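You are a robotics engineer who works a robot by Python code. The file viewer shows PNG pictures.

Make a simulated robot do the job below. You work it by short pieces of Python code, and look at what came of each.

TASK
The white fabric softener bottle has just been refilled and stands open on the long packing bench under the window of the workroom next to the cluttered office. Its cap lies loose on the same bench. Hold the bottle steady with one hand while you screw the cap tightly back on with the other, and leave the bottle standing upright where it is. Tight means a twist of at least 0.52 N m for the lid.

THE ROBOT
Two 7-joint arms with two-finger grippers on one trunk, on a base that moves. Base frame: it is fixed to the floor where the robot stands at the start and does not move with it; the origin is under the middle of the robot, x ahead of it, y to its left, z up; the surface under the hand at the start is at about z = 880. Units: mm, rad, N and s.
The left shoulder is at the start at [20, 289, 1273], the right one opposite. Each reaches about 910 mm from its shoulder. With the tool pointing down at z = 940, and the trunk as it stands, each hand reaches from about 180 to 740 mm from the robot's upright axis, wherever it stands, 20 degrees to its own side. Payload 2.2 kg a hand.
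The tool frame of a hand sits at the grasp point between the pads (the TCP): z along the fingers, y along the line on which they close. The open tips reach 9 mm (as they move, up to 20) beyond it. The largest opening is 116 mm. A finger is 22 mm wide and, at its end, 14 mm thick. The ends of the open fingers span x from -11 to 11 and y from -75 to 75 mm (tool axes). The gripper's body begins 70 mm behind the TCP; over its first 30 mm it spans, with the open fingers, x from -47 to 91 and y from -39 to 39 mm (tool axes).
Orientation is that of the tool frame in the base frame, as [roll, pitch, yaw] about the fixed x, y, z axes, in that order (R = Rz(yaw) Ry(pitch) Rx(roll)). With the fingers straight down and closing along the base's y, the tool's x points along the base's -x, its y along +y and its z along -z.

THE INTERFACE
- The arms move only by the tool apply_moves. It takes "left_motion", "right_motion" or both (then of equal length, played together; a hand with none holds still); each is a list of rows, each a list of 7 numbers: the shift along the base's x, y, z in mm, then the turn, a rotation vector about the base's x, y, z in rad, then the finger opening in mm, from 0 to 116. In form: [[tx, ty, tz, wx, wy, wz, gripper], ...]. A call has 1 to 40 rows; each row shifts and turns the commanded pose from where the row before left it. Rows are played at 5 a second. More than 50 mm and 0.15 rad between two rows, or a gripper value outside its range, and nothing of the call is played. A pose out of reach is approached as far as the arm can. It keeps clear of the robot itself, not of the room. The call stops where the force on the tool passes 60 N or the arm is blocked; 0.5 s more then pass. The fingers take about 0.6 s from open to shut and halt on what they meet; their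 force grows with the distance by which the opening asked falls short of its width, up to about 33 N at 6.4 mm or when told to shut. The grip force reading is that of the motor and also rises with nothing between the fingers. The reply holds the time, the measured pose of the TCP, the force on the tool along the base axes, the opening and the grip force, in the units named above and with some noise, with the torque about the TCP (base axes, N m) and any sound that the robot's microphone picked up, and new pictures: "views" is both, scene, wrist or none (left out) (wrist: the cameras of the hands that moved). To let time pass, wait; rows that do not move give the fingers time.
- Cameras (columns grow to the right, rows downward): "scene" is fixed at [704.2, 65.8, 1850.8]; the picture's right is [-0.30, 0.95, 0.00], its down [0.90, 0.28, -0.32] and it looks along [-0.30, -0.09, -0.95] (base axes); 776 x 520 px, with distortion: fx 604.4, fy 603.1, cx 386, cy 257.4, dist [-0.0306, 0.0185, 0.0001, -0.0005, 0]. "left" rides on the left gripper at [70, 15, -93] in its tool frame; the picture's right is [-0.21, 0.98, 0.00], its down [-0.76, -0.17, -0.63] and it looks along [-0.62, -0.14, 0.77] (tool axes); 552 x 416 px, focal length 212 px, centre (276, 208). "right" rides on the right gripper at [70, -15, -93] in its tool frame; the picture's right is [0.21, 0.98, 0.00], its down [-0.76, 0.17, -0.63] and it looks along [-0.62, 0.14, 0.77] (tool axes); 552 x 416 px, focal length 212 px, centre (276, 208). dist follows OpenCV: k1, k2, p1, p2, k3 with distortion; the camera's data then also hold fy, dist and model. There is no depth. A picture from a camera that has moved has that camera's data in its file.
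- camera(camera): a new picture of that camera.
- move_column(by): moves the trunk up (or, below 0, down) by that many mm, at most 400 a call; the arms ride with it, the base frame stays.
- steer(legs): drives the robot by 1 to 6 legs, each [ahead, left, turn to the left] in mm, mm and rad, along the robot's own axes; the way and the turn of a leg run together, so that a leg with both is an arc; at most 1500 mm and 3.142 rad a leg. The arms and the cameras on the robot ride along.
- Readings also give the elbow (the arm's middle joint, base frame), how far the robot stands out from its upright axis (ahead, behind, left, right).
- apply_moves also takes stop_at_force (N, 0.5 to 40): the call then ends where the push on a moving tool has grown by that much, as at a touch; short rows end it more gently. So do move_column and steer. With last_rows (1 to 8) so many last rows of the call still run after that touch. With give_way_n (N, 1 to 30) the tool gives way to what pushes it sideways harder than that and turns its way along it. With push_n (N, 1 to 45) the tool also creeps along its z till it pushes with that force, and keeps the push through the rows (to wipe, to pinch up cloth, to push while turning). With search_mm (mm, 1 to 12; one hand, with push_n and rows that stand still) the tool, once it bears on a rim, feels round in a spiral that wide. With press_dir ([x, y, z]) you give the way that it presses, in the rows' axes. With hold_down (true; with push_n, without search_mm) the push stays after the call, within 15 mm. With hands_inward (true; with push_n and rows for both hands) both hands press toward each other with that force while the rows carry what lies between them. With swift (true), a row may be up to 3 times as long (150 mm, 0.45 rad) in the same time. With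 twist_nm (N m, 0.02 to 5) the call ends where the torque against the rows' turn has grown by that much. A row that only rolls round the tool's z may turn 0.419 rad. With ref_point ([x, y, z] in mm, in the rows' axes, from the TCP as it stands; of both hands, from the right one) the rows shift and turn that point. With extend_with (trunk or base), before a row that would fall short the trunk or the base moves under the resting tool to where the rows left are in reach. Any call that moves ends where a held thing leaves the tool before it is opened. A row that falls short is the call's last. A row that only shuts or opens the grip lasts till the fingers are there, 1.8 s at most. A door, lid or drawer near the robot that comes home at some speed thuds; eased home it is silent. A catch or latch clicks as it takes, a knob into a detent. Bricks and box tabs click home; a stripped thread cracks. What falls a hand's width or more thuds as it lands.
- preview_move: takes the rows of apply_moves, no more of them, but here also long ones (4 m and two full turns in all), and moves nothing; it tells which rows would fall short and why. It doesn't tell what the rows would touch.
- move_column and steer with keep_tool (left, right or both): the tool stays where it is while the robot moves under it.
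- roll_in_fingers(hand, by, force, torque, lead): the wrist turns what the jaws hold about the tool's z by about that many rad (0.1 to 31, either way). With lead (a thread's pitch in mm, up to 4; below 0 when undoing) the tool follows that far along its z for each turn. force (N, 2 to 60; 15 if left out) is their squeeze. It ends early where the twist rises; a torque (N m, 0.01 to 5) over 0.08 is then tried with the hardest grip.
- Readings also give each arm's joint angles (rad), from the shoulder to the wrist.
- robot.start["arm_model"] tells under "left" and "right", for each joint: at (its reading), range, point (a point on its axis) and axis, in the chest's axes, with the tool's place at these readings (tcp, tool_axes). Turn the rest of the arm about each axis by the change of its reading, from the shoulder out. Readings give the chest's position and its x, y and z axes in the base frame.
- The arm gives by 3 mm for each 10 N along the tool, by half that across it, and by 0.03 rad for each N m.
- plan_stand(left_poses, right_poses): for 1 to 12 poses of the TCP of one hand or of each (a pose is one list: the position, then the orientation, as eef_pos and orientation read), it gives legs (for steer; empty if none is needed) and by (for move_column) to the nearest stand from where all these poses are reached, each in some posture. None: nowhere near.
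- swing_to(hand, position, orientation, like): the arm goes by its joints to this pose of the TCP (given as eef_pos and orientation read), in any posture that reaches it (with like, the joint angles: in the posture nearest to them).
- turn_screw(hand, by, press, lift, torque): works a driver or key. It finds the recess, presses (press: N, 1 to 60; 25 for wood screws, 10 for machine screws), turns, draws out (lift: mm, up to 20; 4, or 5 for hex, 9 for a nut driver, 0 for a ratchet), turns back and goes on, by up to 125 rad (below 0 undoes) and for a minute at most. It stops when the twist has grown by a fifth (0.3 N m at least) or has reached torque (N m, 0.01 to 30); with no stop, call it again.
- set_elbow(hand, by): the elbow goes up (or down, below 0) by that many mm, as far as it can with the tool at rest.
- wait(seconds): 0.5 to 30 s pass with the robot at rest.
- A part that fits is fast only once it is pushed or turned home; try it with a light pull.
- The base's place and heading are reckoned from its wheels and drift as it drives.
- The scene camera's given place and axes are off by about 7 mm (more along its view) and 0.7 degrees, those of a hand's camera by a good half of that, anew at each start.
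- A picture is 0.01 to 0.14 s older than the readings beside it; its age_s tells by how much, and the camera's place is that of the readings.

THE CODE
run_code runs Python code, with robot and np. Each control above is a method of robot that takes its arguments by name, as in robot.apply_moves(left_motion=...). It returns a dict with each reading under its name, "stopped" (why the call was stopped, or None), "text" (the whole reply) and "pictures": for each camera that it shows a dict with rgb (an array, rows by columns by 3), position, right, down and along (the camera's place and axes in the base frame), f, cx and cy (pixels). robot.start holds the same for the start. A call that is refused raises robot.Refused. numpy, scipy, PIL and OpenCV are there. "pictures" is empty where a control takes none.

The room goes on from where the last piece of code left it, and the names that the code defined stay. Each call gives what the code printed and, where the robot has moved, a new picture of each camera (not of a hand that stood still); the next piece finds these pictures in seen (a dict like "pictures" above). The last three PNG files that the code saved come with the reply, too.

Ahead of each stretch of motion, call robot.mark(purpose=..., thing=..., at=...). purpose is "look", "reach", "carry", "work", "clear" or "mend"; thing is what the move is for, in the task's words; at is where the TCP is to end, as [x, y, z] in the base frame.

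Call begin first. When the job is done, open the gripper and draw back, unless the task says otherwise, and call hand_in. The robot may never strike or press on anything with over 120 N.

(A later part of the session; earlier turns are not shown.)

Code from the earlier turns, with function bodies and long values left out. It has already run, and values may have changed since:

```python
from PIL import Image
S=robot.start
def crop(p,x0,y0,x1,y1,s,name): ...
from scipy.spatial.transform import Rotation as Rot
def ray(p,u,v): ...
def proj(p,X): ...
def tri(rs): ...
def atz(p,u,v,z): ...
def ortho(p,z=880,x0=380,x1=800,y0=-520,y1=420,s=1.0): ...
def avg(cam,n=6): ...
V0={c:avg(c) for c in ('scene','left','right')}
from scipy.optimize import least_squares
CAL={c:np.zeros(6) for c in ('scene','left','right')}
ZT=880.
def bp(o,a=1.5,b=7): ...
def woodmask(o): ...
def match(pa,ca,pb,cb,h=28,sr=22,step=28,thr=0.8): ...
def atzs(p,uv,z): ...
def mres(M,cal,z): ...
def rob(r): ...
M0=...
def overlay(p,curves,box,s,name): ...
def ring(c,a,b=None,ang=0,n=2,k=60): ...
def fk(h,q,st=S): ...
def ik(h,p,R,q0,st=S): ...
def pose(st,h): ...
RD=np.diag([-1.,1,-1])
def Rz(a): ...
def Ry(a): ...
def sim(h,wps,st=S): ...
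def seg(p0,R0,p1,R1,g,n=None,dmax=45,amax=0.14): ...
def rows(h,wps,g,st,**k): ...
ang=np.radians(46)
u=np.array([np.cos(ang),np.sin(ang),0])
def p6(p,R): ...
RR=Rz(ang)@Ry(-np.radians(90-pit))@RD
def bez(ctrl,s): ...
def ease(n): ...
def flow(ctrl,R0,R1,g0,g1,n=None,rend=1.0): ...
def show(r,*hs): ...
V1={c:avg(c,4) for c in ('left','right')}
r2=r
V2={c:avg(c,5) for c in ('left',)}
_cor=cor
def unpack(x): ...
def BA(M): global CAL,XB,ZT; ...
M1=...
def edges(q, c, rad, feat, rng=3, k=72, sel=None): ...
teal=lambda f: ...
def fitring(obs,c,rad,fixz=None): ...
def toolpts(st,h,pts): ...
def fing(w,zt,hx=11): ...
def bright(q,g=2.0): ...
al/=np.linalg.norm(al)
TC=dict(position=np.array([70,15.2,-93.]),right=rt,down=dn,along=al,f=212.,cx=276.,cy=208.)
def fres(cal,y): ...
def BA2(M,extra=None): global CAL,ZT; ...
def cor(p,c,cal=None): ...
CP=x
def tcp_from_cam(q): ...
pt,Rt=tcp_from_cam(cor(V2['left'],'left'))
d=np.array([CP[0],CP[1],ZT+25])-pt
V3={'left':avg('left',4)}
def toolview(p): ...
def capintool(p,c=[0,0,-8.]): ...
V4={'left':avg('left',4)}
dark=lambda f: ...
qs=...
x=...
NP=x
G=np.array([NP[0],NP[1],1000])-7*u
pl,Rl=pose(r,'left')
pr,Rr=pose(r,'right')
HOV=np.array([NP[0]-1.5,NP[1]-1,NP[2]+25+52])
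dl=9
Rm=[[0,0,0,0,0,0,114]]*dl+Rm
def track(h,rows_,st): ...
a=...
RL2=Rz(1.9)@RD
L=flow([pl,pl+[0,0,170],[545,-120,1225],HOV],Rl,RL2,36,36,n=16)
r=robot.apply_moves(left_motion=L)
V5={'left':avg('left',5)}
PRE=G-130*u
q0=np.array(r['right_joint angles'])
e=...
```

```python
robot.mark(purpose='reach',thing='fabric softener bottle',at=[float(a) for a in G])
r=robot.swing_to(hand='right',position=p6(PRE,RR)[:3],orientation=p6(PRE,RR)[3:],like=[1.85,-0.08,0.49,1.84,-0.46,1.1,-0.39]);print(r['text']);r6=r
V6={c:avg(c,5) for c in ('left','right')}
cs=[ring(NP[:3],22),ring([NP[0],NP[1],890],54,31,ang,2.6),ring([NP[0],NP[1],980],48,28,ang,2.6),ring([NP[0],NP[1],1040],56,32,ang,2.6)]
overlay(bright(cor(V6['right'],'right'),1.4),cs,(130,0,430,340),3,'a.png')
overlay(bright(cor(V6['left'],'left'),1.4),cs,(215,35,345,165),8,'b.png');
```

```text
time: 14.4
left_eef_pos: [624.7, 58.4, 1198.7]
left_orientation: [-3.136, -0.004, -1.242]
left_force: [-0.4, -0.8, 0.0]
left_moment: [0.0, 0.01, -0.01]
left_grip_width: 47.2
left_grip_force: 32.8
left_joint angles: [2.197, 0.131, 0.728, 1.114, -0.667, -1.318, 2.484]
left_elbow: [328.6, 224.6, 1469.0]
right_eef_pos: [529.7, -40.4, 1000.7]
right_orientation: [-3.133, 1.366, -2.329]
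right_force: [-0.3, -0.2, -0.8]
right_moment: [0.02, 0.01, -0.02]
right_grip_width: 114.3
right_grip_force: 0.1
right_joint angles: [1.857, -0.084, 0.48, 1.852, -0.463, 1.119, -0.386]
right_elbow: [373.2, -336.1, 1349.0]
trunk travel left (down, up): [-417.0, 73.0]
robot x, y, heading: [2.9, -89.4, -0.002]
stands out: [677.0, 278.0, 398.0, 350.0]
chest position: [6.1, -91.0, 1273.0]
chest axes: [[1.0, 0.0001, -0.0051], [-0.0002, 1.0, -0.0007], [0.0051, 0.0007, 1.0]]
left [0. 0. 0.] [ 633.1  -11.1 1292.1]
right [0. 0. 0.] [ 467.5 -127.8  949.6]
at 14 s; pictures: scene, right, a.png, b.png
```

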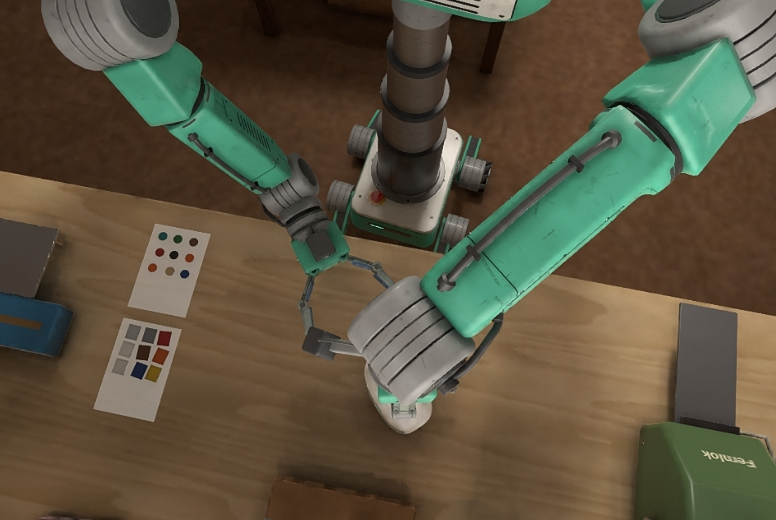

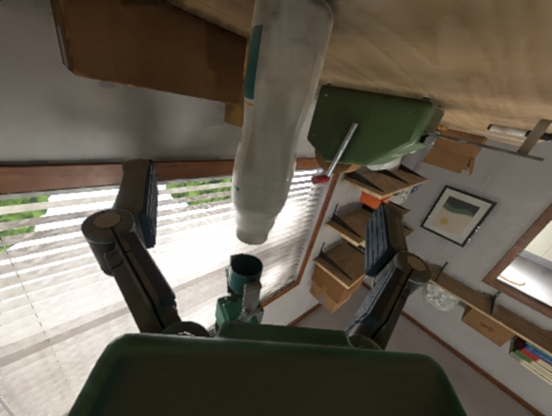

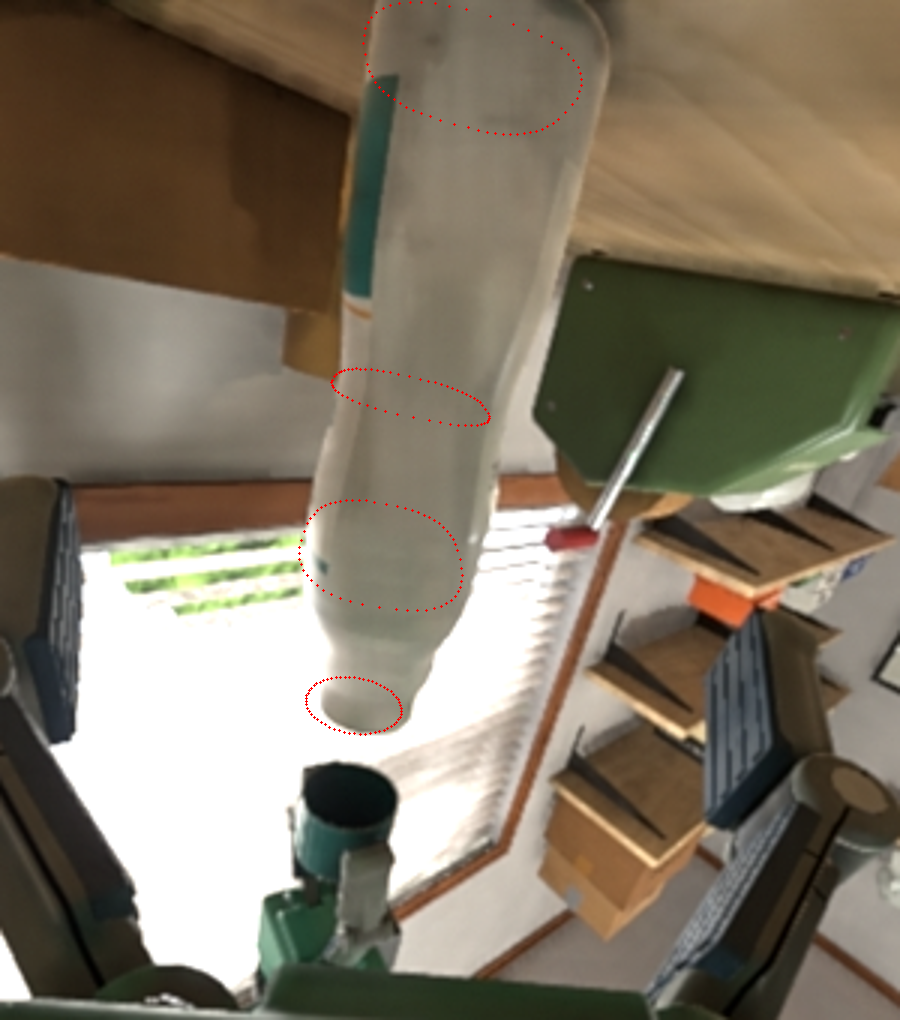

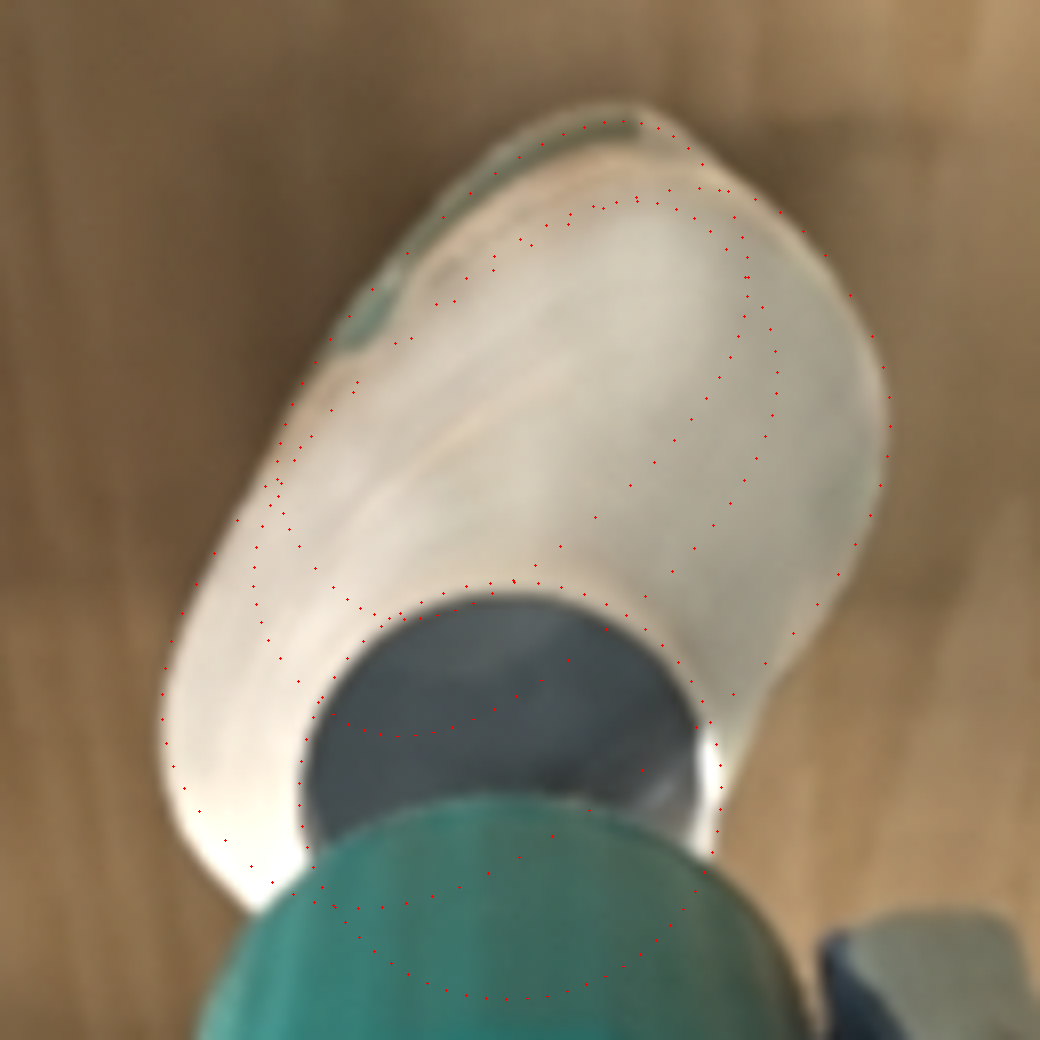

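```python
alr=al*[1,-1,1];rtr=np.cross([0,0,1],alr);rtr/=-np.linalg.norm(rtr);dnr=np.cross(alr,rtr)
TCR=dict(position=np.array([70,-15.2,-93.]),right=rtr,down=dnr,along=alr,f=212.,cx=276.,cy=208.)
q=_cor(TCR,'right');print(q['position']);q['rgb']=V0['right']['rgb']
c=[np.array([[sx*10.9,sy*y,z] for sx in (-1,1) for sy in (-1,1) for y,z in ((67.1,10.4),(53,-29))])]
a=overlay(bright(q),c,(105,155,170,255),10,None);b=overlay(bright(q),c,(350,190,415,290),10,None)
Image.fromarray(np.hstack([a,b])).save('a.png')
crop(V6['right'],205,130,325,310,6,'b.png')
p,R=pose(r6,'right');print(R.T@(V6['right']['position']-p),1000*R.T@V6['right']['along'],V6['right']['position']-p-R@TCR['position'])
p,R=pose(S,'right');print(R.T@(V0['right']['position']-p),1000*R.T@V0['right']['along'],V0['right']['position']-p-R@TCR['position'])
```

```text
[ 73.09 -10.11 -93.82]
[ 71.64 -15.74 -93.48] [-616.11  135.64  775.97] [-0.17 -0.96 -1.5 ]
[ 71.7  -16.4  -93.57] [-617.53  134.08  775.05] [-1.7  -1.2   0.57]
at 14 s; pictures: a.png, b.png
```

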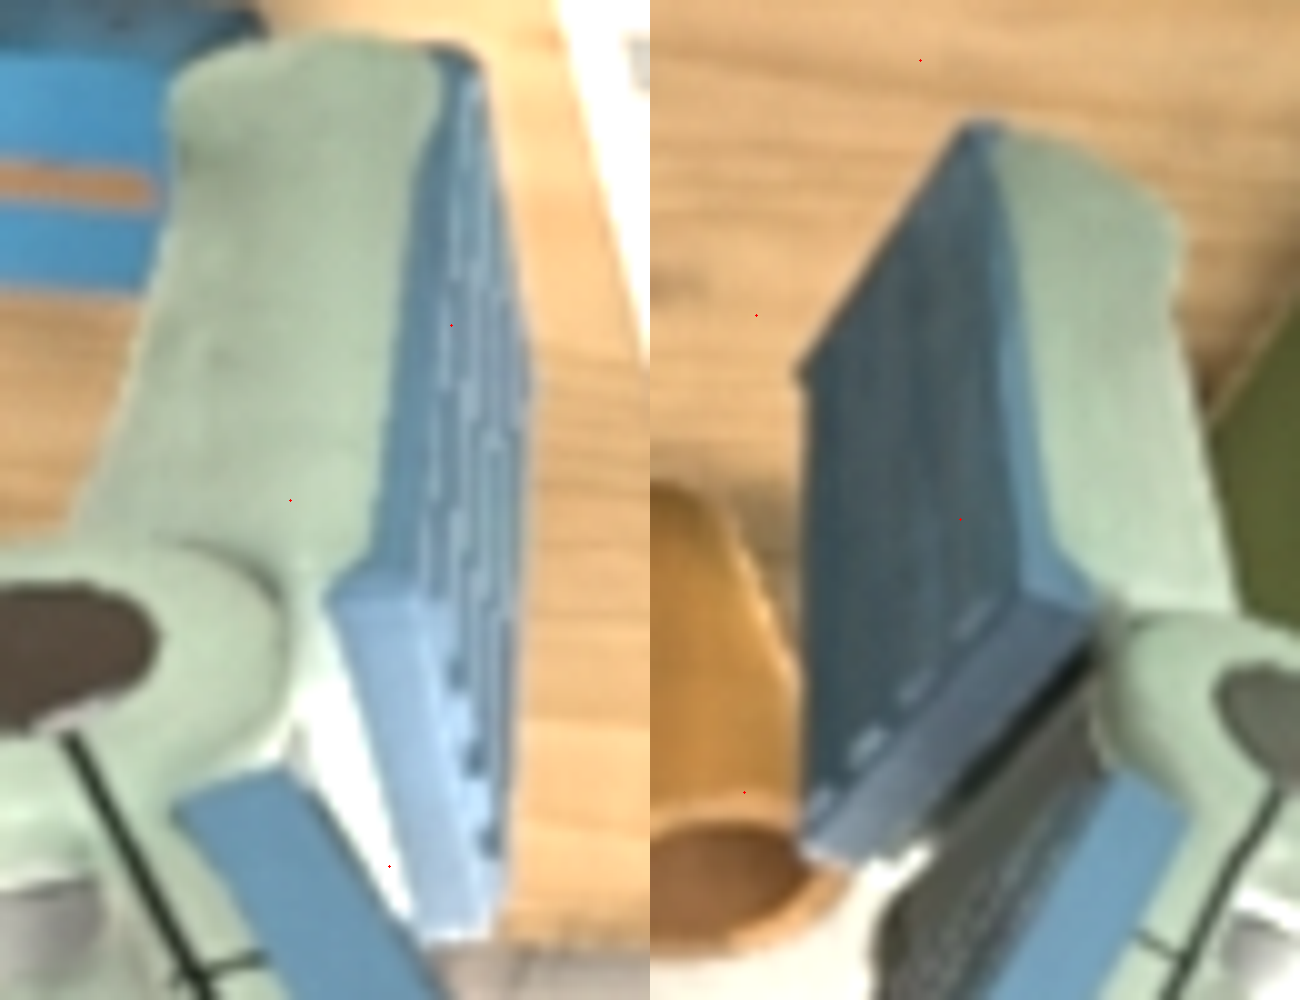

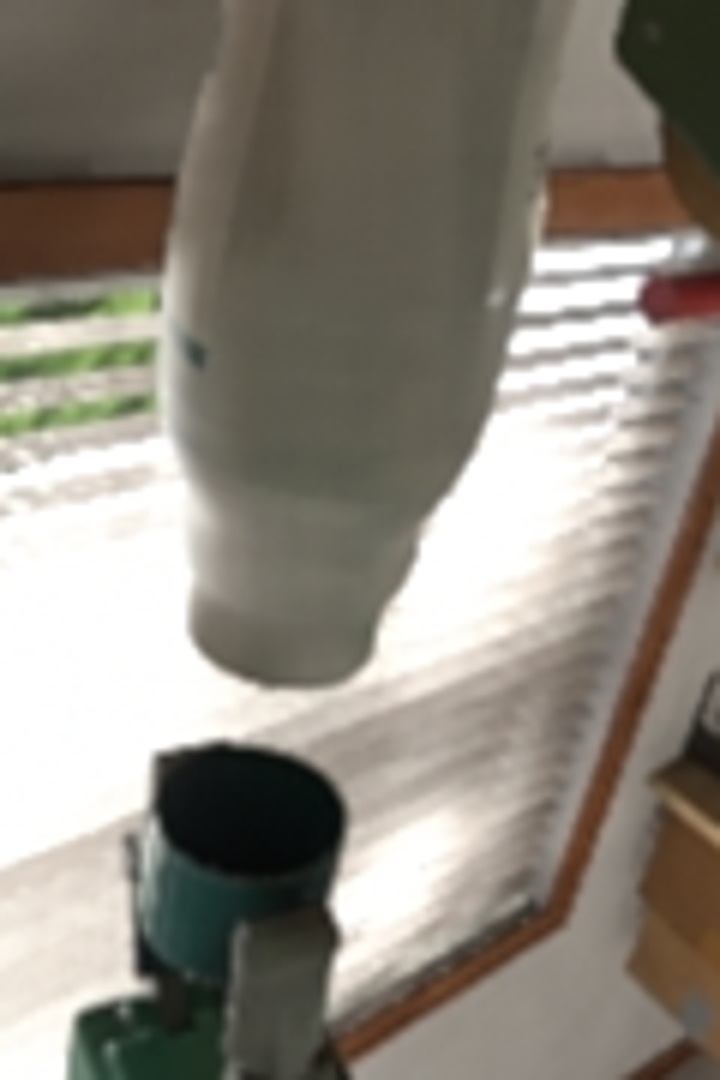

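```python
FR={(-1,1,0):(105+48.2,155+5.5),(-1,-1,0):(105+53.8,155+39.0),(-1,-1,1):(105+50.2,155+92.5),(-1,1,1):(105+41.2,155+58.0),
    (1,1,0):(350+31.5,190+12.2),(1,-1,0):(350+14.4,190+37.5),(1,-1,1):(350+15.2,190+83.8),(1,1,1):(350+37.5,190+58.5)}
_fres=fres
def fres(cal,y):
    q=_cor(TCR,'right',cal)
    return np.r_[_fres(cal,y),np.concatenate([(proj(q,[sx*(11+y[8]),sy*y[4+2*e],y[5+2*e]])[0]-px)/0.5 for (sy,sx,e),px in FR.items()])]
M2=[match(V0['scene'],'scene',V5['left'],'left',sr=8,step=20),match(V0['scene'],'scene',V6['left'],'left',sr=8,step=20),match(V2['left'],'left',V6['left'],'left',sr=8,step=20)]
BA2(M0+M1+M2)
print(_cor(TC,'left')['position'],_cor(TCR,'right')['position'])
qr=cor(V6['right'],'right')
qs=[cor(V0['scene'],'scene'),cor(V1['left'],'left'),cor(V1['right'],'right'),cor(V0['left'],'left'),cor(V0['right'],'right')]
x=NP
for it in range(2):
    obs=[(q,edges(q,x[:3],x[3],dark,rng=1.5)[0]) for q in qs]
    for V in (V5,V6):
        q=cor(V['left'],'left');e,w=edges(q,x[:3],x[3],dark,rng=3);obs.append((q,e[e[:,1]<136]))
    x,e=fitring(obs,x[:3],x[3]);print(x,e)
NP=x;print([fitring([o],x[:3],x[3],x[2])[0] for o in obs])
v=np.array([-u[1],u[0],0])
def onplane(q,a,b):
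    o,d=ray(q,a,b);X=o+d*((NP[:3]-o)@u)/(d@u);return np.array([(X-NP[:3])@v,X[2]])
for a,b in [(222,10),(205,80),(180,170),(165,260),(158,370),(188,500),(189,620),(574,10),(550,130),(545,210),(515,320),(495,420),(420,530),(373,650),(160,790),(345,830)]:
    print(onplane(qr,205+a/6,130+b/6))
print((pose(r6,'right')[0]-NP[:3])@v,(pose(r6,'left')[0]-NP[:3])@v,capintool(V6['left']))
```

```text
med 0.32457237754816226
[[ -3.96  -0.62 -14.09 -10.84   5.05  -6.91]
 [ -1.32   2.39  -0.41 -10.94   0.41   1.69]
 [  1.71  -4.16  -3.65  -7.12   4.29   5.29]] 879.8564635487154 [ -0.05  -1.95  -0.73  43.33  17.67  39.97 -23.76  66.74   9.78  52.95
 -29.16  -0.11]
[[-1.06 -0.49 -0.56  0.73 -1.11 -1.05]
 [ 0.67  1.19  0.21 -2.19  1.09  2.4 ]
 [ 0.1   0.12 -0.55 -1.12  0.88 -1.97]
 [ 1.75  0.79  1.3  -0.27  0.77 -0.24]
 [-0.34 -2.13 -0.22  1.66 -1.63  0.75]
 [ 0.31  0.1  -0.22  0.05  0.77  0.5 ]
 [-0.02 -0.12 -0.23  0.45  0.15 -0.06]]
[1.34 1.97 1.73 1.81 1.34 1.4  0.17 0.75 1.28 1.05 1.23 0.93 0.23 0.76
 1.32 1.27 1.45 1.08 1.4  0.78 0.96 1.26]
[ 68.72  13.57 -94.83] [ 75.77 -14.7  -93.2 ]
[ 625.46   57.22 1117.9    21.35] 0.3580863375448226
[ 625.47   57.24 1117.82   21.36] 0.3470529746859774
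[array([ 626.02,   57.02, 1117.82,   21.48]), array([ 625.11,   56.37, 1117.82,   21.21]), array([ 626.73,   56.85, 1117.82,   21.31]), array([ 625.38,   57.22, 1117.82,   21.68]), array([ 625.43,   57.7 , 1117.82,   21.47]), array([ 624.37,   57.29, 1117.82,   21.39]), array([ 625.52,   57.36, 1117.82,   21.31])]
[-30.87 983.49]
[-32.27 996.4 ]
[ -34.77 1014.06]
[ -35.5  1032.53]
[ -34.19 1056.42]
[ -24.35 1086.  ]
[ -20.24 1117.46]
[ 32.11 970.56]
[ 33.31 992.65]
[  36.31 1008.05]
[  36.05 1031.71]
[  37.33 1054.74]
[  27.15 1084.43]
[  23.03 1118.53]
[ -20.98 1169.42]
[  26.66 1175.16]
1.0651788836018923 1.3601448527789708 (array([  1.18,   0.41, -11.09]), np.float64(0.22058550785850528))
at 14 s; pictures: none, as the robot has not moved
```

```python
G=np.array([NP[0],NP[1],1029])-7*u+0.7*v
pr,Rr=pose(r6,'right')
robot.mark(purpose='reach',thing='fabric softener bottle',at=[float(a) for a in G])
Rm=flow([pr,G-60*u,G],RR,RR,114,114,n=8)
for w in Rm[-3:]: w[6]=90
print(robot.preview_move(right_motion=Rm)['text'])
r=robot.apply_moves(right_motion=Rm);show(r,'right');print(G,(pose(r,'right')[0]-G)@v)
if r['stopped'] is None and np.linalg.norm(r['right_force'])<3:
    r=robot.apply_moves(right_motion=[[0,0,0,0,0,0,g] for g in (74,63)],views='both');show(r,'right','left')
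r7=r
V7={'left':avg('left',5)}
cs=[ring(NP[:3],21.4),ring([NP[0],NP[1],1040],56,32,ang,2.6)]
overlay(bright(cor(V7['left'],'left'),1.3),cs,(185,5,385,185),5,'a.png');
```

```text
every row is in reach
t 17.3 stopped None
right ('eef_pos', [621.6, 52.4, 1028.1]) ('orientation', [3.132, 1.359, -2.347]) ('force', [-0.7, 0.8, -0.5]) ('moment', [-0.02, 0.02, -0.02]) ('grip_width', 88.4) ('grip_force', 0.1) ('joint angles', [1.805, -0.204, 0.583, 1.417, -0.407, 0.773, -0.33]) ('elbow', [364.9, -288.6, 1330.4])
[ 620.1    52.69 1029.  ] -1.2778519889251727
t 18.4 stopped None
right ('eef_pos', [621.3, 51.7, 1029.1]) ('orientation', [3.132, 1.359, -2.348]) ('force', [-0.9, 1.9, 0.4]) ('moment', [0.07, 0.07, -0.01]) ('grip_width', 63.0) ('grip_force', 5.4) ('joint angles', [1.806, -0.206, 0.583, 1.417, -0.405, 0.77, -0.328]) ('elbow', [369.9, -289.6, 1331.6])
left ('eef_pos', [622.9, 59.4, 1198.4]) ('orientation', [-3.136, -0.004, -1.242]) ('force', [-0.5, -0.2, -0.1]) ('moment', [-0.01, 0.01, -0.01]) ('grip_width', 47.2) ('grip_force', 32.8) ('joint angles', [2.197, 0.131, 0.728, 1.114, -0.667, -1.318, 2.485]) ('elbow', [325.7, 224.3, 1467.4])
left [0. 0. 0.] [ 632.6  -10.8 1291.8]
at 18 s; pictures: scene, right, a.png
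```

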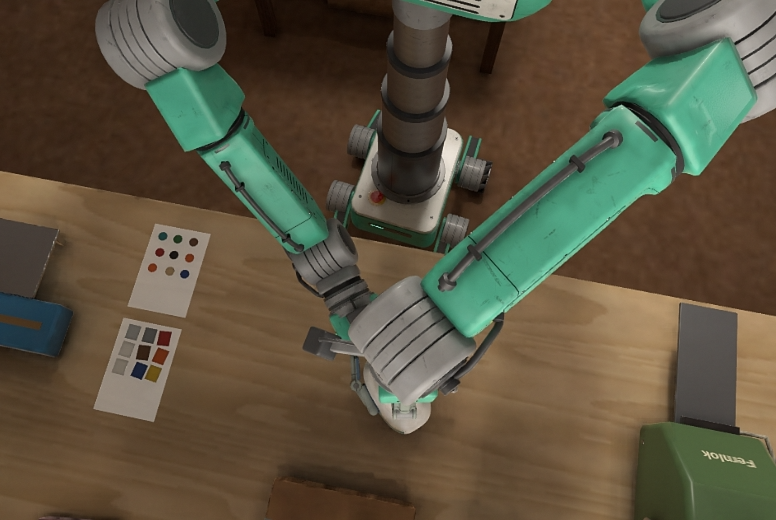

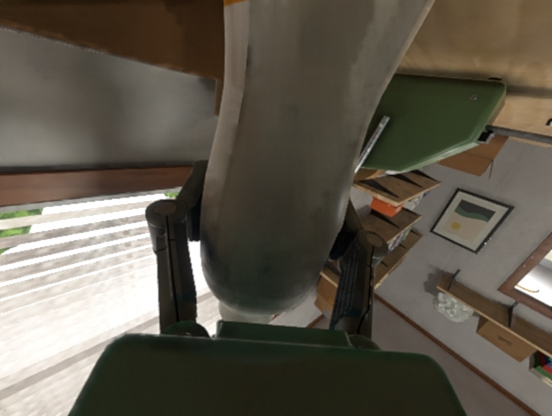

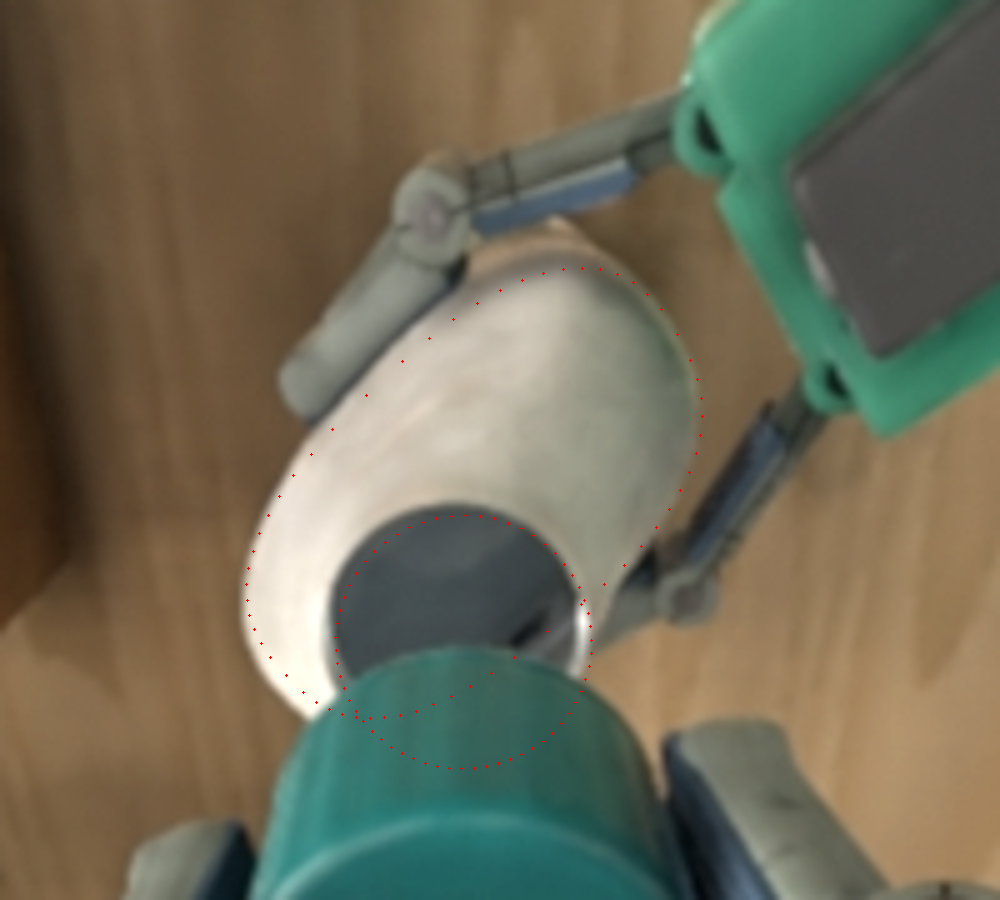

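```python
def neckfit(p):
    q=cor(p,'left');x=NP
    for it in range(3):
        e,w=edges(q,x[:3],x[3],dark,rng=4);x,_=fitring([(q,e[e[:,1]<134])],x[:3],x[3],NP[2])
    return x
print(neckfit(V6['left']),neckfit(V7['left']))
robot.mark(purpose='work',thing='fabric softener bottle',at=[float(a) for a in G])
r=robot.apply_moves(right_motion=[[*(1.6*v),0,0,0,55],[0,0,0,0,0,0,55],[0,0,0,0,0,0,55]]);show(r,'right','left');r8=r
V8={'left':avg('left',5)}
x=neckfit(V8['left']);print(x)
pt,Rt=tcp_from_cam(cor(V8['left'],'left'));ct=capintool(V8['left'])[0];print(pt,1000*Rt[:,2],ct,pt+Rt@[ct[0],ct[1],24])
cs=[ring(x[:3],21.4),ring([NP[0],NP[1],1040],56,32,ang,2.6),ring(pt+Rt@[0,0,24.5],24)]
overlay(bright(cor(V8['left'],'left'),1.3),cs,(185,5,385,185),5,'a.png');
```

```text
[ 625.48   57.38 1117.82   21.34] [ 627.38   54.99 1117.82   20.82]
t 19.1 stopped None
right ('eef_pos', [621.2, 54.1, 1027.7]) ('orientation', [-3.128, 1.364, -2.325]) ('force', [-1.4, 0.7, -0.3]) ('moment', [-0.03, -0.03, -0.02]) ('grip_width', 62.8) ('grip_force', 32.1) ('joint angles', [1.806, -0.208, 0.581, 1.419, -0.405, 0.778, -0.333]) ('elbow', [369.1, -287.3, 1331.6])
left ('eef_pos', [623.0, 59.2, 1198.2]) ('orientation', [-3.136, -0.004, -1.242]) ('force', [-1.2, 0.1, 0.2]) ('moment', [0.0, -0.01, -0.02]) ('grip_width', 47.2) ('grip_force', 33.4) ('joint angles', [2.196, 0.131, 0.728, 1.114, -0.667, -1.318, 2.485]) ('elbow', [325.7, 224.3, 1467.4])
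left [0. 0. 0.] [ 632.7  -11.  1291.6]
[ 626.36   56.08 1117.82   21.18]
[ 625.01   60.04 1198.46] [   5.71   -1.26 -999.98] [  0.76   0.17 -10.73] [ 625.24   59.24 1174.47]
at 19 s; pictures: scene, a.png
```

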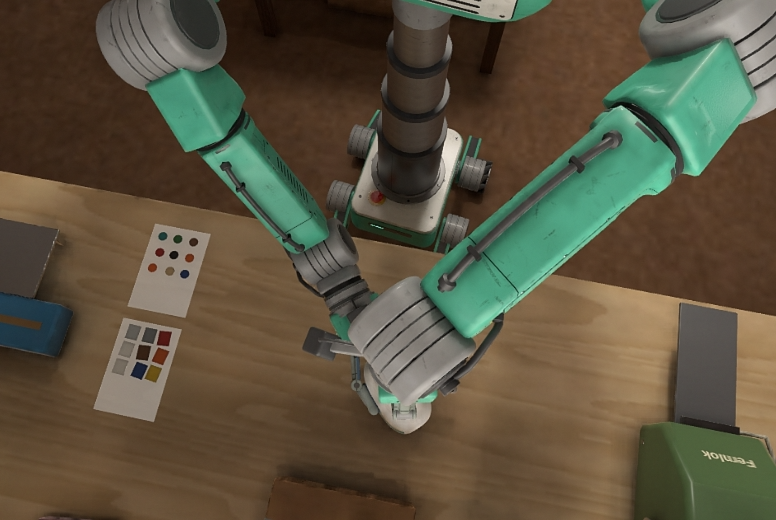

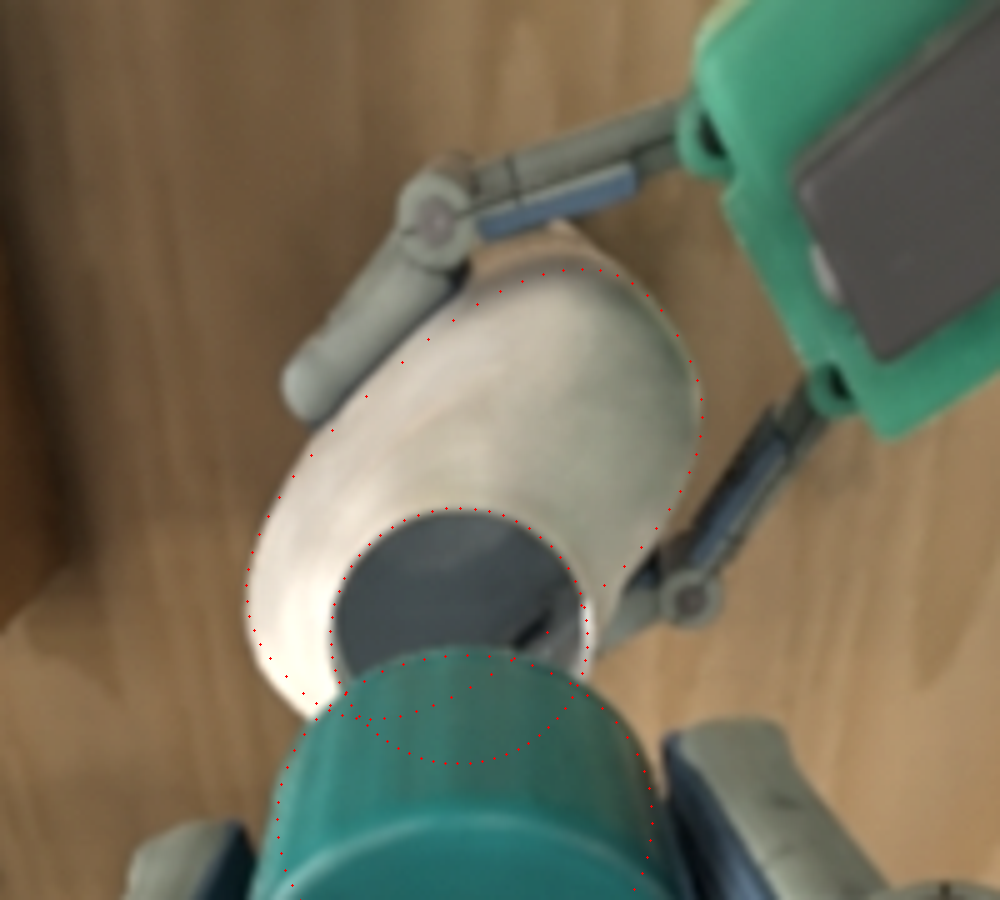

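```python
NK=x[:3].copy()
pl,Rl=pose(r8,'left');zt=(Rl[:,2]+Rt[:,2])/2;w=np.cross(zt,[0,0,-1]);print(1000*Rl[:,2],1000*w)
d=NK-(pt+Rt@[ct[0],ct[1],0]);d[2]=-47;print(d)
robot.mark(purpose='carry',thing='cap',at=[float(NK[0]),float(NK[1]),1128.])
L=flow([np.zeros(3),[d[0],d[1],-20],d],np.eye(3),Rot.from_rotvec(w).as_matrix(),36,36,n=4)
r=robot.apply_moves(left_motion=L);show(r,'left')
r=robot.apply_moves(left_motion=[[0,0,-3,0,0,0,36]]*14,stop_at_force=4);print(r['text']);r9=r
```

```text
[   6.58   -1.98 -999.98] [1.62 6.15 0.  ]
[  1.26  -3.19 -47.  ]
t 21.0 stopped None
left ('eef_pos', [626.0, 53.3, 1152.0]) ('orientation', [-3.139, 0.007, -1.238]) ('force', [1.1, 2.1, 0.5]) ('moment', [0.07, -0.01, 0.01]) ('grip_width', 47.2) ('grip_force', 32.6) ('joint angles', [2.135, 0.117, 0.716, 1.136, -0.698, -1.248, 2.513]) ('elbow', [342.9, 218.8, 1449.2])
time: 22.6
left_eef_pos: [625.5, 53.7, 1140.0]
left_orientation: [-3.141, 0.007, -1.24]
left_force: [-0.7, 0.9, -0.2]
left_moment: [0.01, 0.03, 0.0]
left_grip_width: 47.2
left_grip_force: 32.5
left_joint angles: [2.124, 0.117, 0.705, 1.147, -0.698, -1.225, 2.513]
left_elbow: [342.7, 221.2, 1442.3]
right_eef_pos: [619.4, 52.0, 1028.6]
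right_orientation: [3.14, 1.365, -2.34]
right_force: [0.1, 0.4, 0.1]
right_moment: [0.0, -0.05, 0.02]
right_grip_width: 62.8
right_grip_force: 31.9
right_joint angles: [1.806, -0.204, 0.583, 1.422, -0.407, 0.784, -0.332]
right_elbow: [369.4, -288.7, 1328.6]
left joints allow a turn about the tool's z of: [5.585, -0.873]
trunk travel left (down, up): [-417.0, 73.0]
robot x, y, heading: [2.9, -89.4, -0.002]
stands out: [680.0, 278.0, 394.0, 354.0]
chest position: [5.7, -89.6, 1271.3]
chest axes: [[1.0, 0.0001, -0.0053], [-0.0002, 1.0, -0.0016], [0.0053, 0.0016, 1.0]]
stopped in row 6 (left hand): the force on the tool changed by as much as was asked; the commanded pose now lies on the row's line, as far along as the tool got
at 23 s; pictures: scene, left
```

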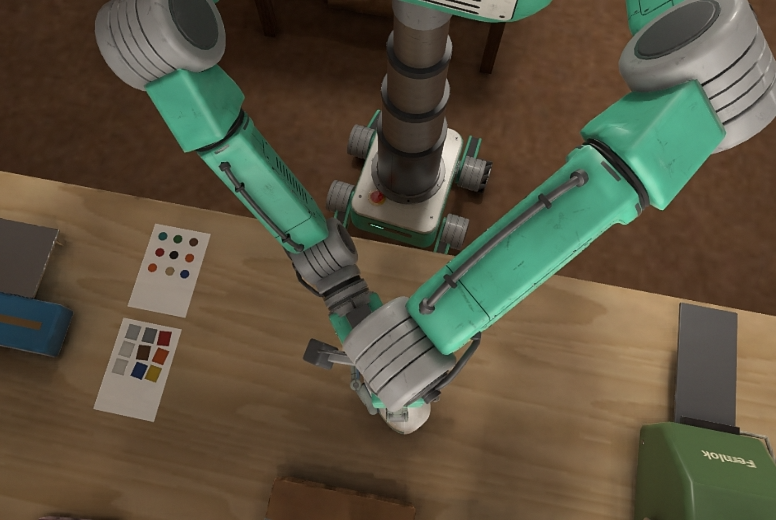

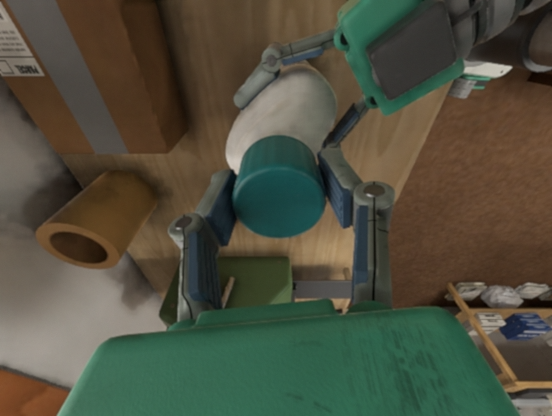

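```python
V9={c:avg(c,5) for c in ('left','right')}
def refine(p,refs):
    p['e']=np.zeros(6)
    M=[match(a,c,p,'left',sr=8,step=18) for a,c in refs]
    def f(x):
        p['e']=x*[1,1,1,.001,.001,.001];return np.r_[0.5*rob(mres(M,CAL,ZT)),x/[.7,.7,.7,1.5,1.5,1.5]]
    s=least_squares(f,np.zeros(6));f(s.x);print([len(m['ua']) for m in M],s.x)
for V in (V8,V9): refine(V['left'],[(V6['left'],'left')])
NK=neckfit(V8['left'])[:3];print('neck',NK)
q9=cor(V9['left'],'left');pt,Rt=tcp_from_cam(q9);ct=capintool(V9['left'])[0];print(pt,1000*Rt[:,2],ct,pt+Rt@[ct[0],ct[1],24])
cs=[ring([NP[0],NP[1],1040],56,32,ang,2.6),ring(NK,24)]
a=overlay(bright(cor(V8['left'],'left'),1.3),cs,(210,40,350,190),5,None);b=overlay(bright(q9,1.3),cs,(210,40,350,190),5,None)
Image.fromarray(np.hstack([a,b])).save('a.png')
```

```text
left [0. 0. 0.] [ 635.6  -17.1 1232.8]
right [0. 0. 0.] [557.6 -35.3 979. ]
[26] [-0.11 -0.   -0.27  0.21  0.12 -0.6 ]
[10] [ 0.49 -0.27 -0.46  0.68  1.02  0.28]
neck [ 626.5    55.96 1117.82]
[ 626.8    54.13 1140.47] [  -2.31    6.64 -999.98] [  0.75   0.24 -10.55] [ 626.75   53.5  1116.47]
at 23 s; pictures: a.png
```

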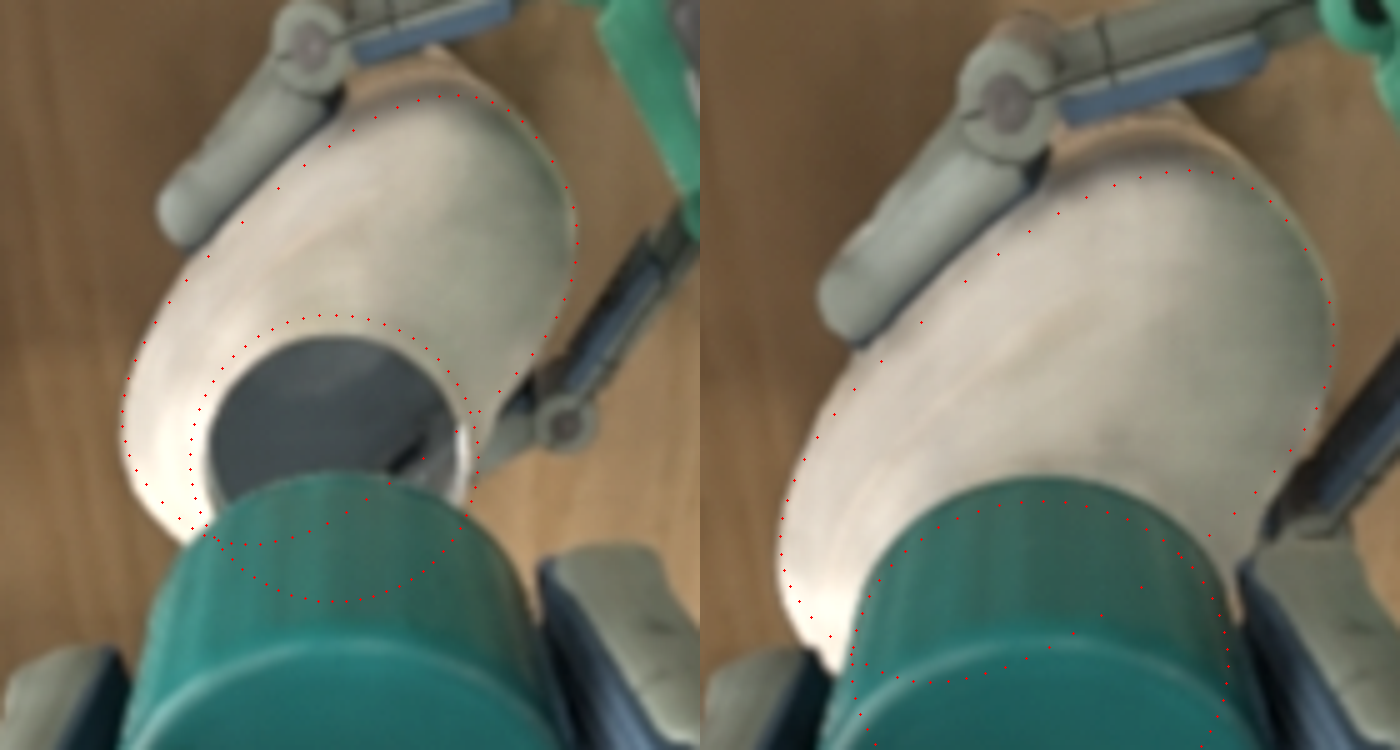

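```python
w=0.8*np.cross((pose(r9,'left')[1][:,2]+Rt[:,2])/2,[0,0,-1]);print(w*1000)
r=robot.apply_moves(left_motion=[[-0.3,2.2,0.3,*w,36],[0,0,-0.5,0,0,0,36]]+[[0,0,-2,0,0,0,36]]*14,stop_at_force=6);print(r['text']);r10=r
```

```text
[-5.38 -1.61 -0.  ]
time: 24.1
left_eef_pos: [625.1, 54.7, 1140.2]
left_orientation: [-3.141, -0.004, -1.242]
left_force: [1.7, 1.5, -0.4]
left_moment: [0.05, -0.04, -0.01]
left_grip_width: 47.2
left_grip_force: 32.9
left_joint angles: [2.128, 0.124, 0.702, 1.157, -0.693, -1.215, 2.51]
left_elbow: [340.5, 221.0, 1446.0]
right_eef_pos: [619.6, 53.2, 1027.7]
right_orientation: [-3.113, 1.362, -2.308]
right_force: [-2.1, 0.0, 0.0]
right_moment: [0.03, -0.02, -0.03]
right_grip_width: 62.8
right_grip_force: 32.5
right_joint angles: [1.808, -0.209, 0.579, 1.422, -0.4, 0.782, -0.337]
right_elbow: [369.6, -287.8, 1331.8]
left joints allow a turn about the tool's z of: [5.585, -1.047]
trunk travel left (down, up): [-417.0, 73.0]
robot x, y, heading: [2.8, -89.4, -0.002]
stands out: [679.0, 278.0, 397.0, 354.0]
chest position: [5.7, -89.7, 1272.3]
chest axes: [[1.0, 0.0001, -0.0051], [-0.0001, 1.0, -0.0018], [0.0051, 0.0018, 1.0]]
stopped in row 5 (left hand): the force on the tool changed by as much as was asked; the commanded pose now lies on the row's line, as far along as the tool got
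at 24 s; pictures: scene
```

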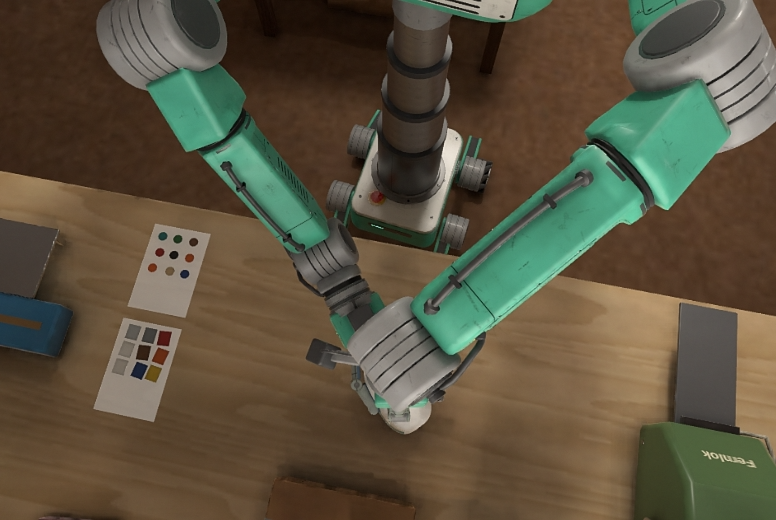

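```python
qr=cor(V6['right'],'right')
lum=lambda f:-np.log(f.mean(2)+20)
pt6,Rt6=tcp_from_cam(cor(V6['left'],'left'));cb=pt6+Rt6@[ct[0],ct[1],25];print(pt6)
for name,c,rad in (('cap',cb,24),('neck',NP[:3],22)):
    e,w=edges(qr,c,rad,lum,rng=3);cy=proj(qr,c)[0]
    e=e[(e[:,1]<cy[1])&(e[:,0]>cy[0]-2)] if name=='cap' else e[e[:,1]>cy[1]+2]
    s=least_squares(lambda x:np.linalg.norm(atzs(qr,e,x[1])[:,:2]-(c+x[0]*v)[:2],axis=1)-rad,[0,c[2]],loss='soft_l1');print(name,s.x,np.std(s.fun))
overlay(bright(qr,1.3),[ring(cb,24),ring(NP[:3],22),ring(NP[:3]-[0,0,12],24)],(220,205,290,295),12,'a.png')
V10={c:avg(c,5) for c in ('left','right')}
refine(V10['left'],[(V6['left'],'left')])
q10=cor(V10['left'],'left');pt,Rt=tcp_from_cam(q10);print(pt,1000*Rt[:,2],capintool(V10['left']),pt+Rt@[ct[0],ct[1],24])
overlay(bright(q10,1.3),cs,(210,40,350,190),6,'b.png');
```

```text
[ 625.41   59.68 1199.05]
cap [   1.3  1174.62] 0.18344207442970326
neck [   1.08 1116.03] 0.2935002281625594
left [0. 0. 0.] [ 633.8  -14.9 1233.3]
right [0. 0. 0.] [558.  -35.1 979.3]
[10] [-0.31 -0.17 -0.09  0.35 -0.54 -0.25]
[ 625.95   55.87 1140.08] [    0.62    -2.52 -1000.  ] (array([  0.98,   0.36, -10.72]), np.float64(0.17668093522929595)) [ 625.98   55.03 1116.08]
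at 24 s; pictures: a.png, b.png
```

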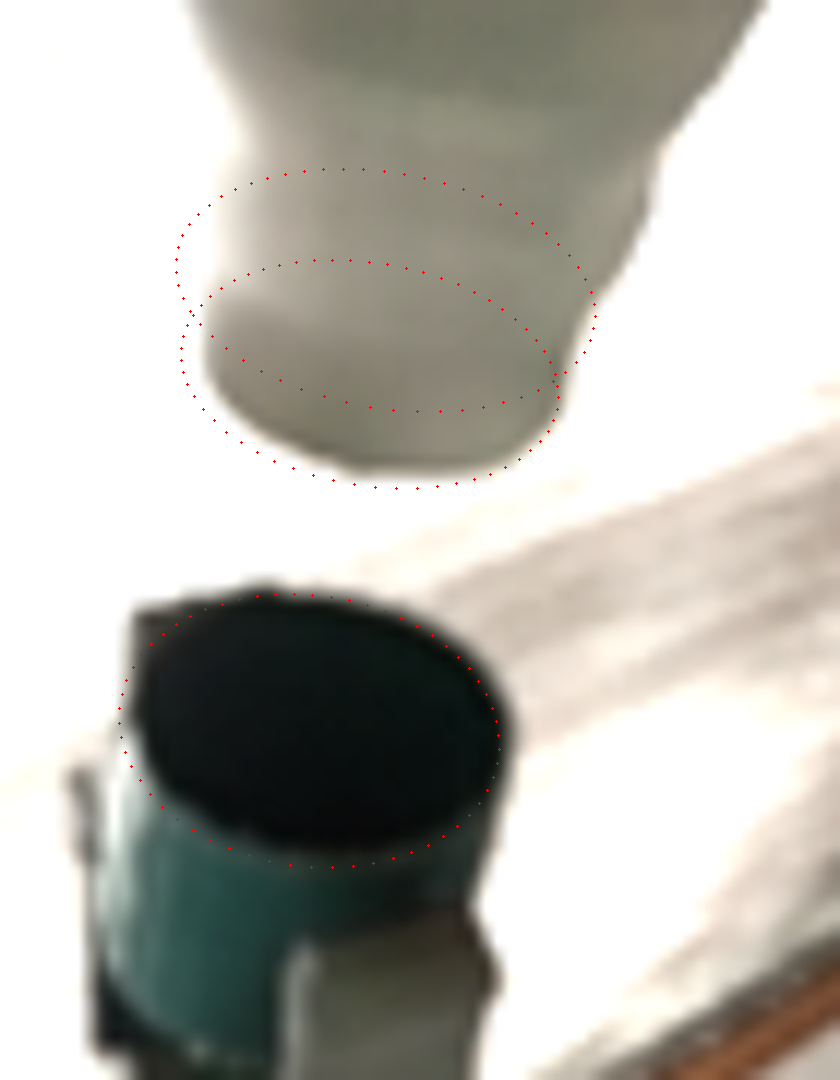

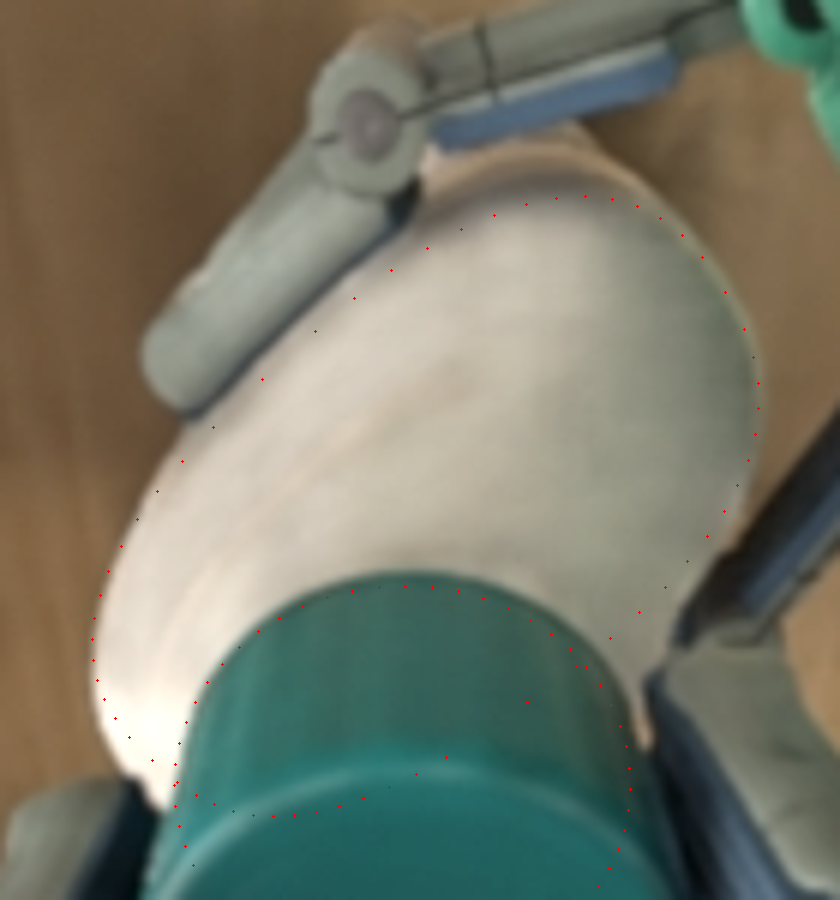

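```python
robot.mark(purpose='work',thing='cap',at=[625.5,55.5,1132.])
r=robot.apply_moves(left_motion=[[0,0,0,0,0,0,36]]*4,push_n=9,search_mm=3,views='wrist');print(r['text']);r11=r
```

```text
time: 41.2
left_eef_pos: [625.7, 56.3, 1139.3]
left_orientation: [3.133, -0.005, -1.262]
left_force: [-5.7, -1.3, 8.5]
left_mean force: [-0.62, 1.47, 7.92]
left_moment: [0.0, 0.35, 0.08]
left_grip_width: 47.2
left_grip_force: 32.6
left_joint angles: [2.142, 0.093, 0.637, 1.136, -0.613, -1.201, 2.442]
left_elbow: [339.4, 214.2, 1451.2]
right_eef_pos: [619.7, 52.4, 1027.8]
right_orientation: [-3.136, 1.355, -2.334]
right_force: [3.3, 2.2, -0.8]
right_mean force: [1.09, 0.54, 0.09]
right_moment: [-0.03, 0.22, 0.01]
right_grip_width: 62.8
right_grip_force: 32.3
right_joint angles: [1.808, -0.209, 0.581, 1.414, -0.4, 0.768, -0.332]
right_elbow: [369.8, -288.2, 1331.0]
left joints allow a turn about the tool's z of: [5.585, -1.047]
the left tool went since the first touch: [1.5, 0.4, -0.1]
trunk travel left (down, up): [-417.0, 73.0]
robot x, y, heading: [2.8, -89.4, -0.002]
stands out: [681.0, 278.0, 385.0, 355.0]
chest position: [4.6, -89.4, 1271.2]
chest axes: [[1.0, 0.0002, -0.0041], [-0.0002, 1.0, -0.0013], [0.0041, 0.0013, 1.0]]
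at 41 s; pictures: scene
```

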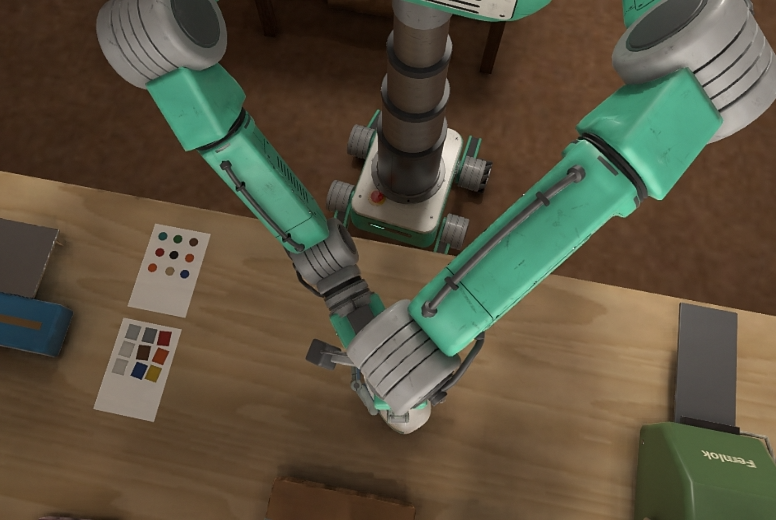

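```python
L=[[-2.3,-0.3,0,0,0,-0.05,36]]+[[0,0,0,0,0,-0.2,36]]*15
r=robot.apply_moves(left_motion=L,push_n=8,twist_nm=0.35);print(r['text']);r12=r
```

```text
time: 44.9
left_eef_pos: [625.6, 56.8, 1138.3]
left_orientation: [-3.141, -0.007, 1.995]
left_force: [-3.2, 3.7, 6.7]
left_moment: [0.04, 0.24, 0.03]
left_grip_width: 47.2
left_grip_force: 32.0
left_joint angles: [2.009, 0.222, 0.967, 1.148, -0.969, -1.34, -0.426]
left_elbow: [356.0, 253.1, 1410.7]
right_eef_pos: [620.3, 51.2, 1027.4]
right_orientation: [3.119, 1.364, -2.364]
right_force: [2.7, -1.2, 0.4]
right_moment: [0.2, 0.35, -0.06]
right_grip_width: 62.8
right_grip_force: 31.8
right_joint angles: [1.806, -0.204, 0.583, 1.419, -0.403, 0.777, -0.328]
right_elbow: [369.0, -286.8, 1328.5]
left joints allow a turn about the tool's z of: [2.618, -4.014]
trunk travel left (down, up): [-417.0, 73.0]
robot x, y, heading: [2.9, -89.4, -0.002]
stands out: [681.0, 278.0, 431.0, 354.0]
chest position: [6.2, -88.1, 1272.0]
chest axes: [[1.0, 0.0001, -0.0045], [-0.0001, 1.0, -0.0017], [0.0045, 0.0017, 1.0]]
at 45 s; pictures: scene, left
```

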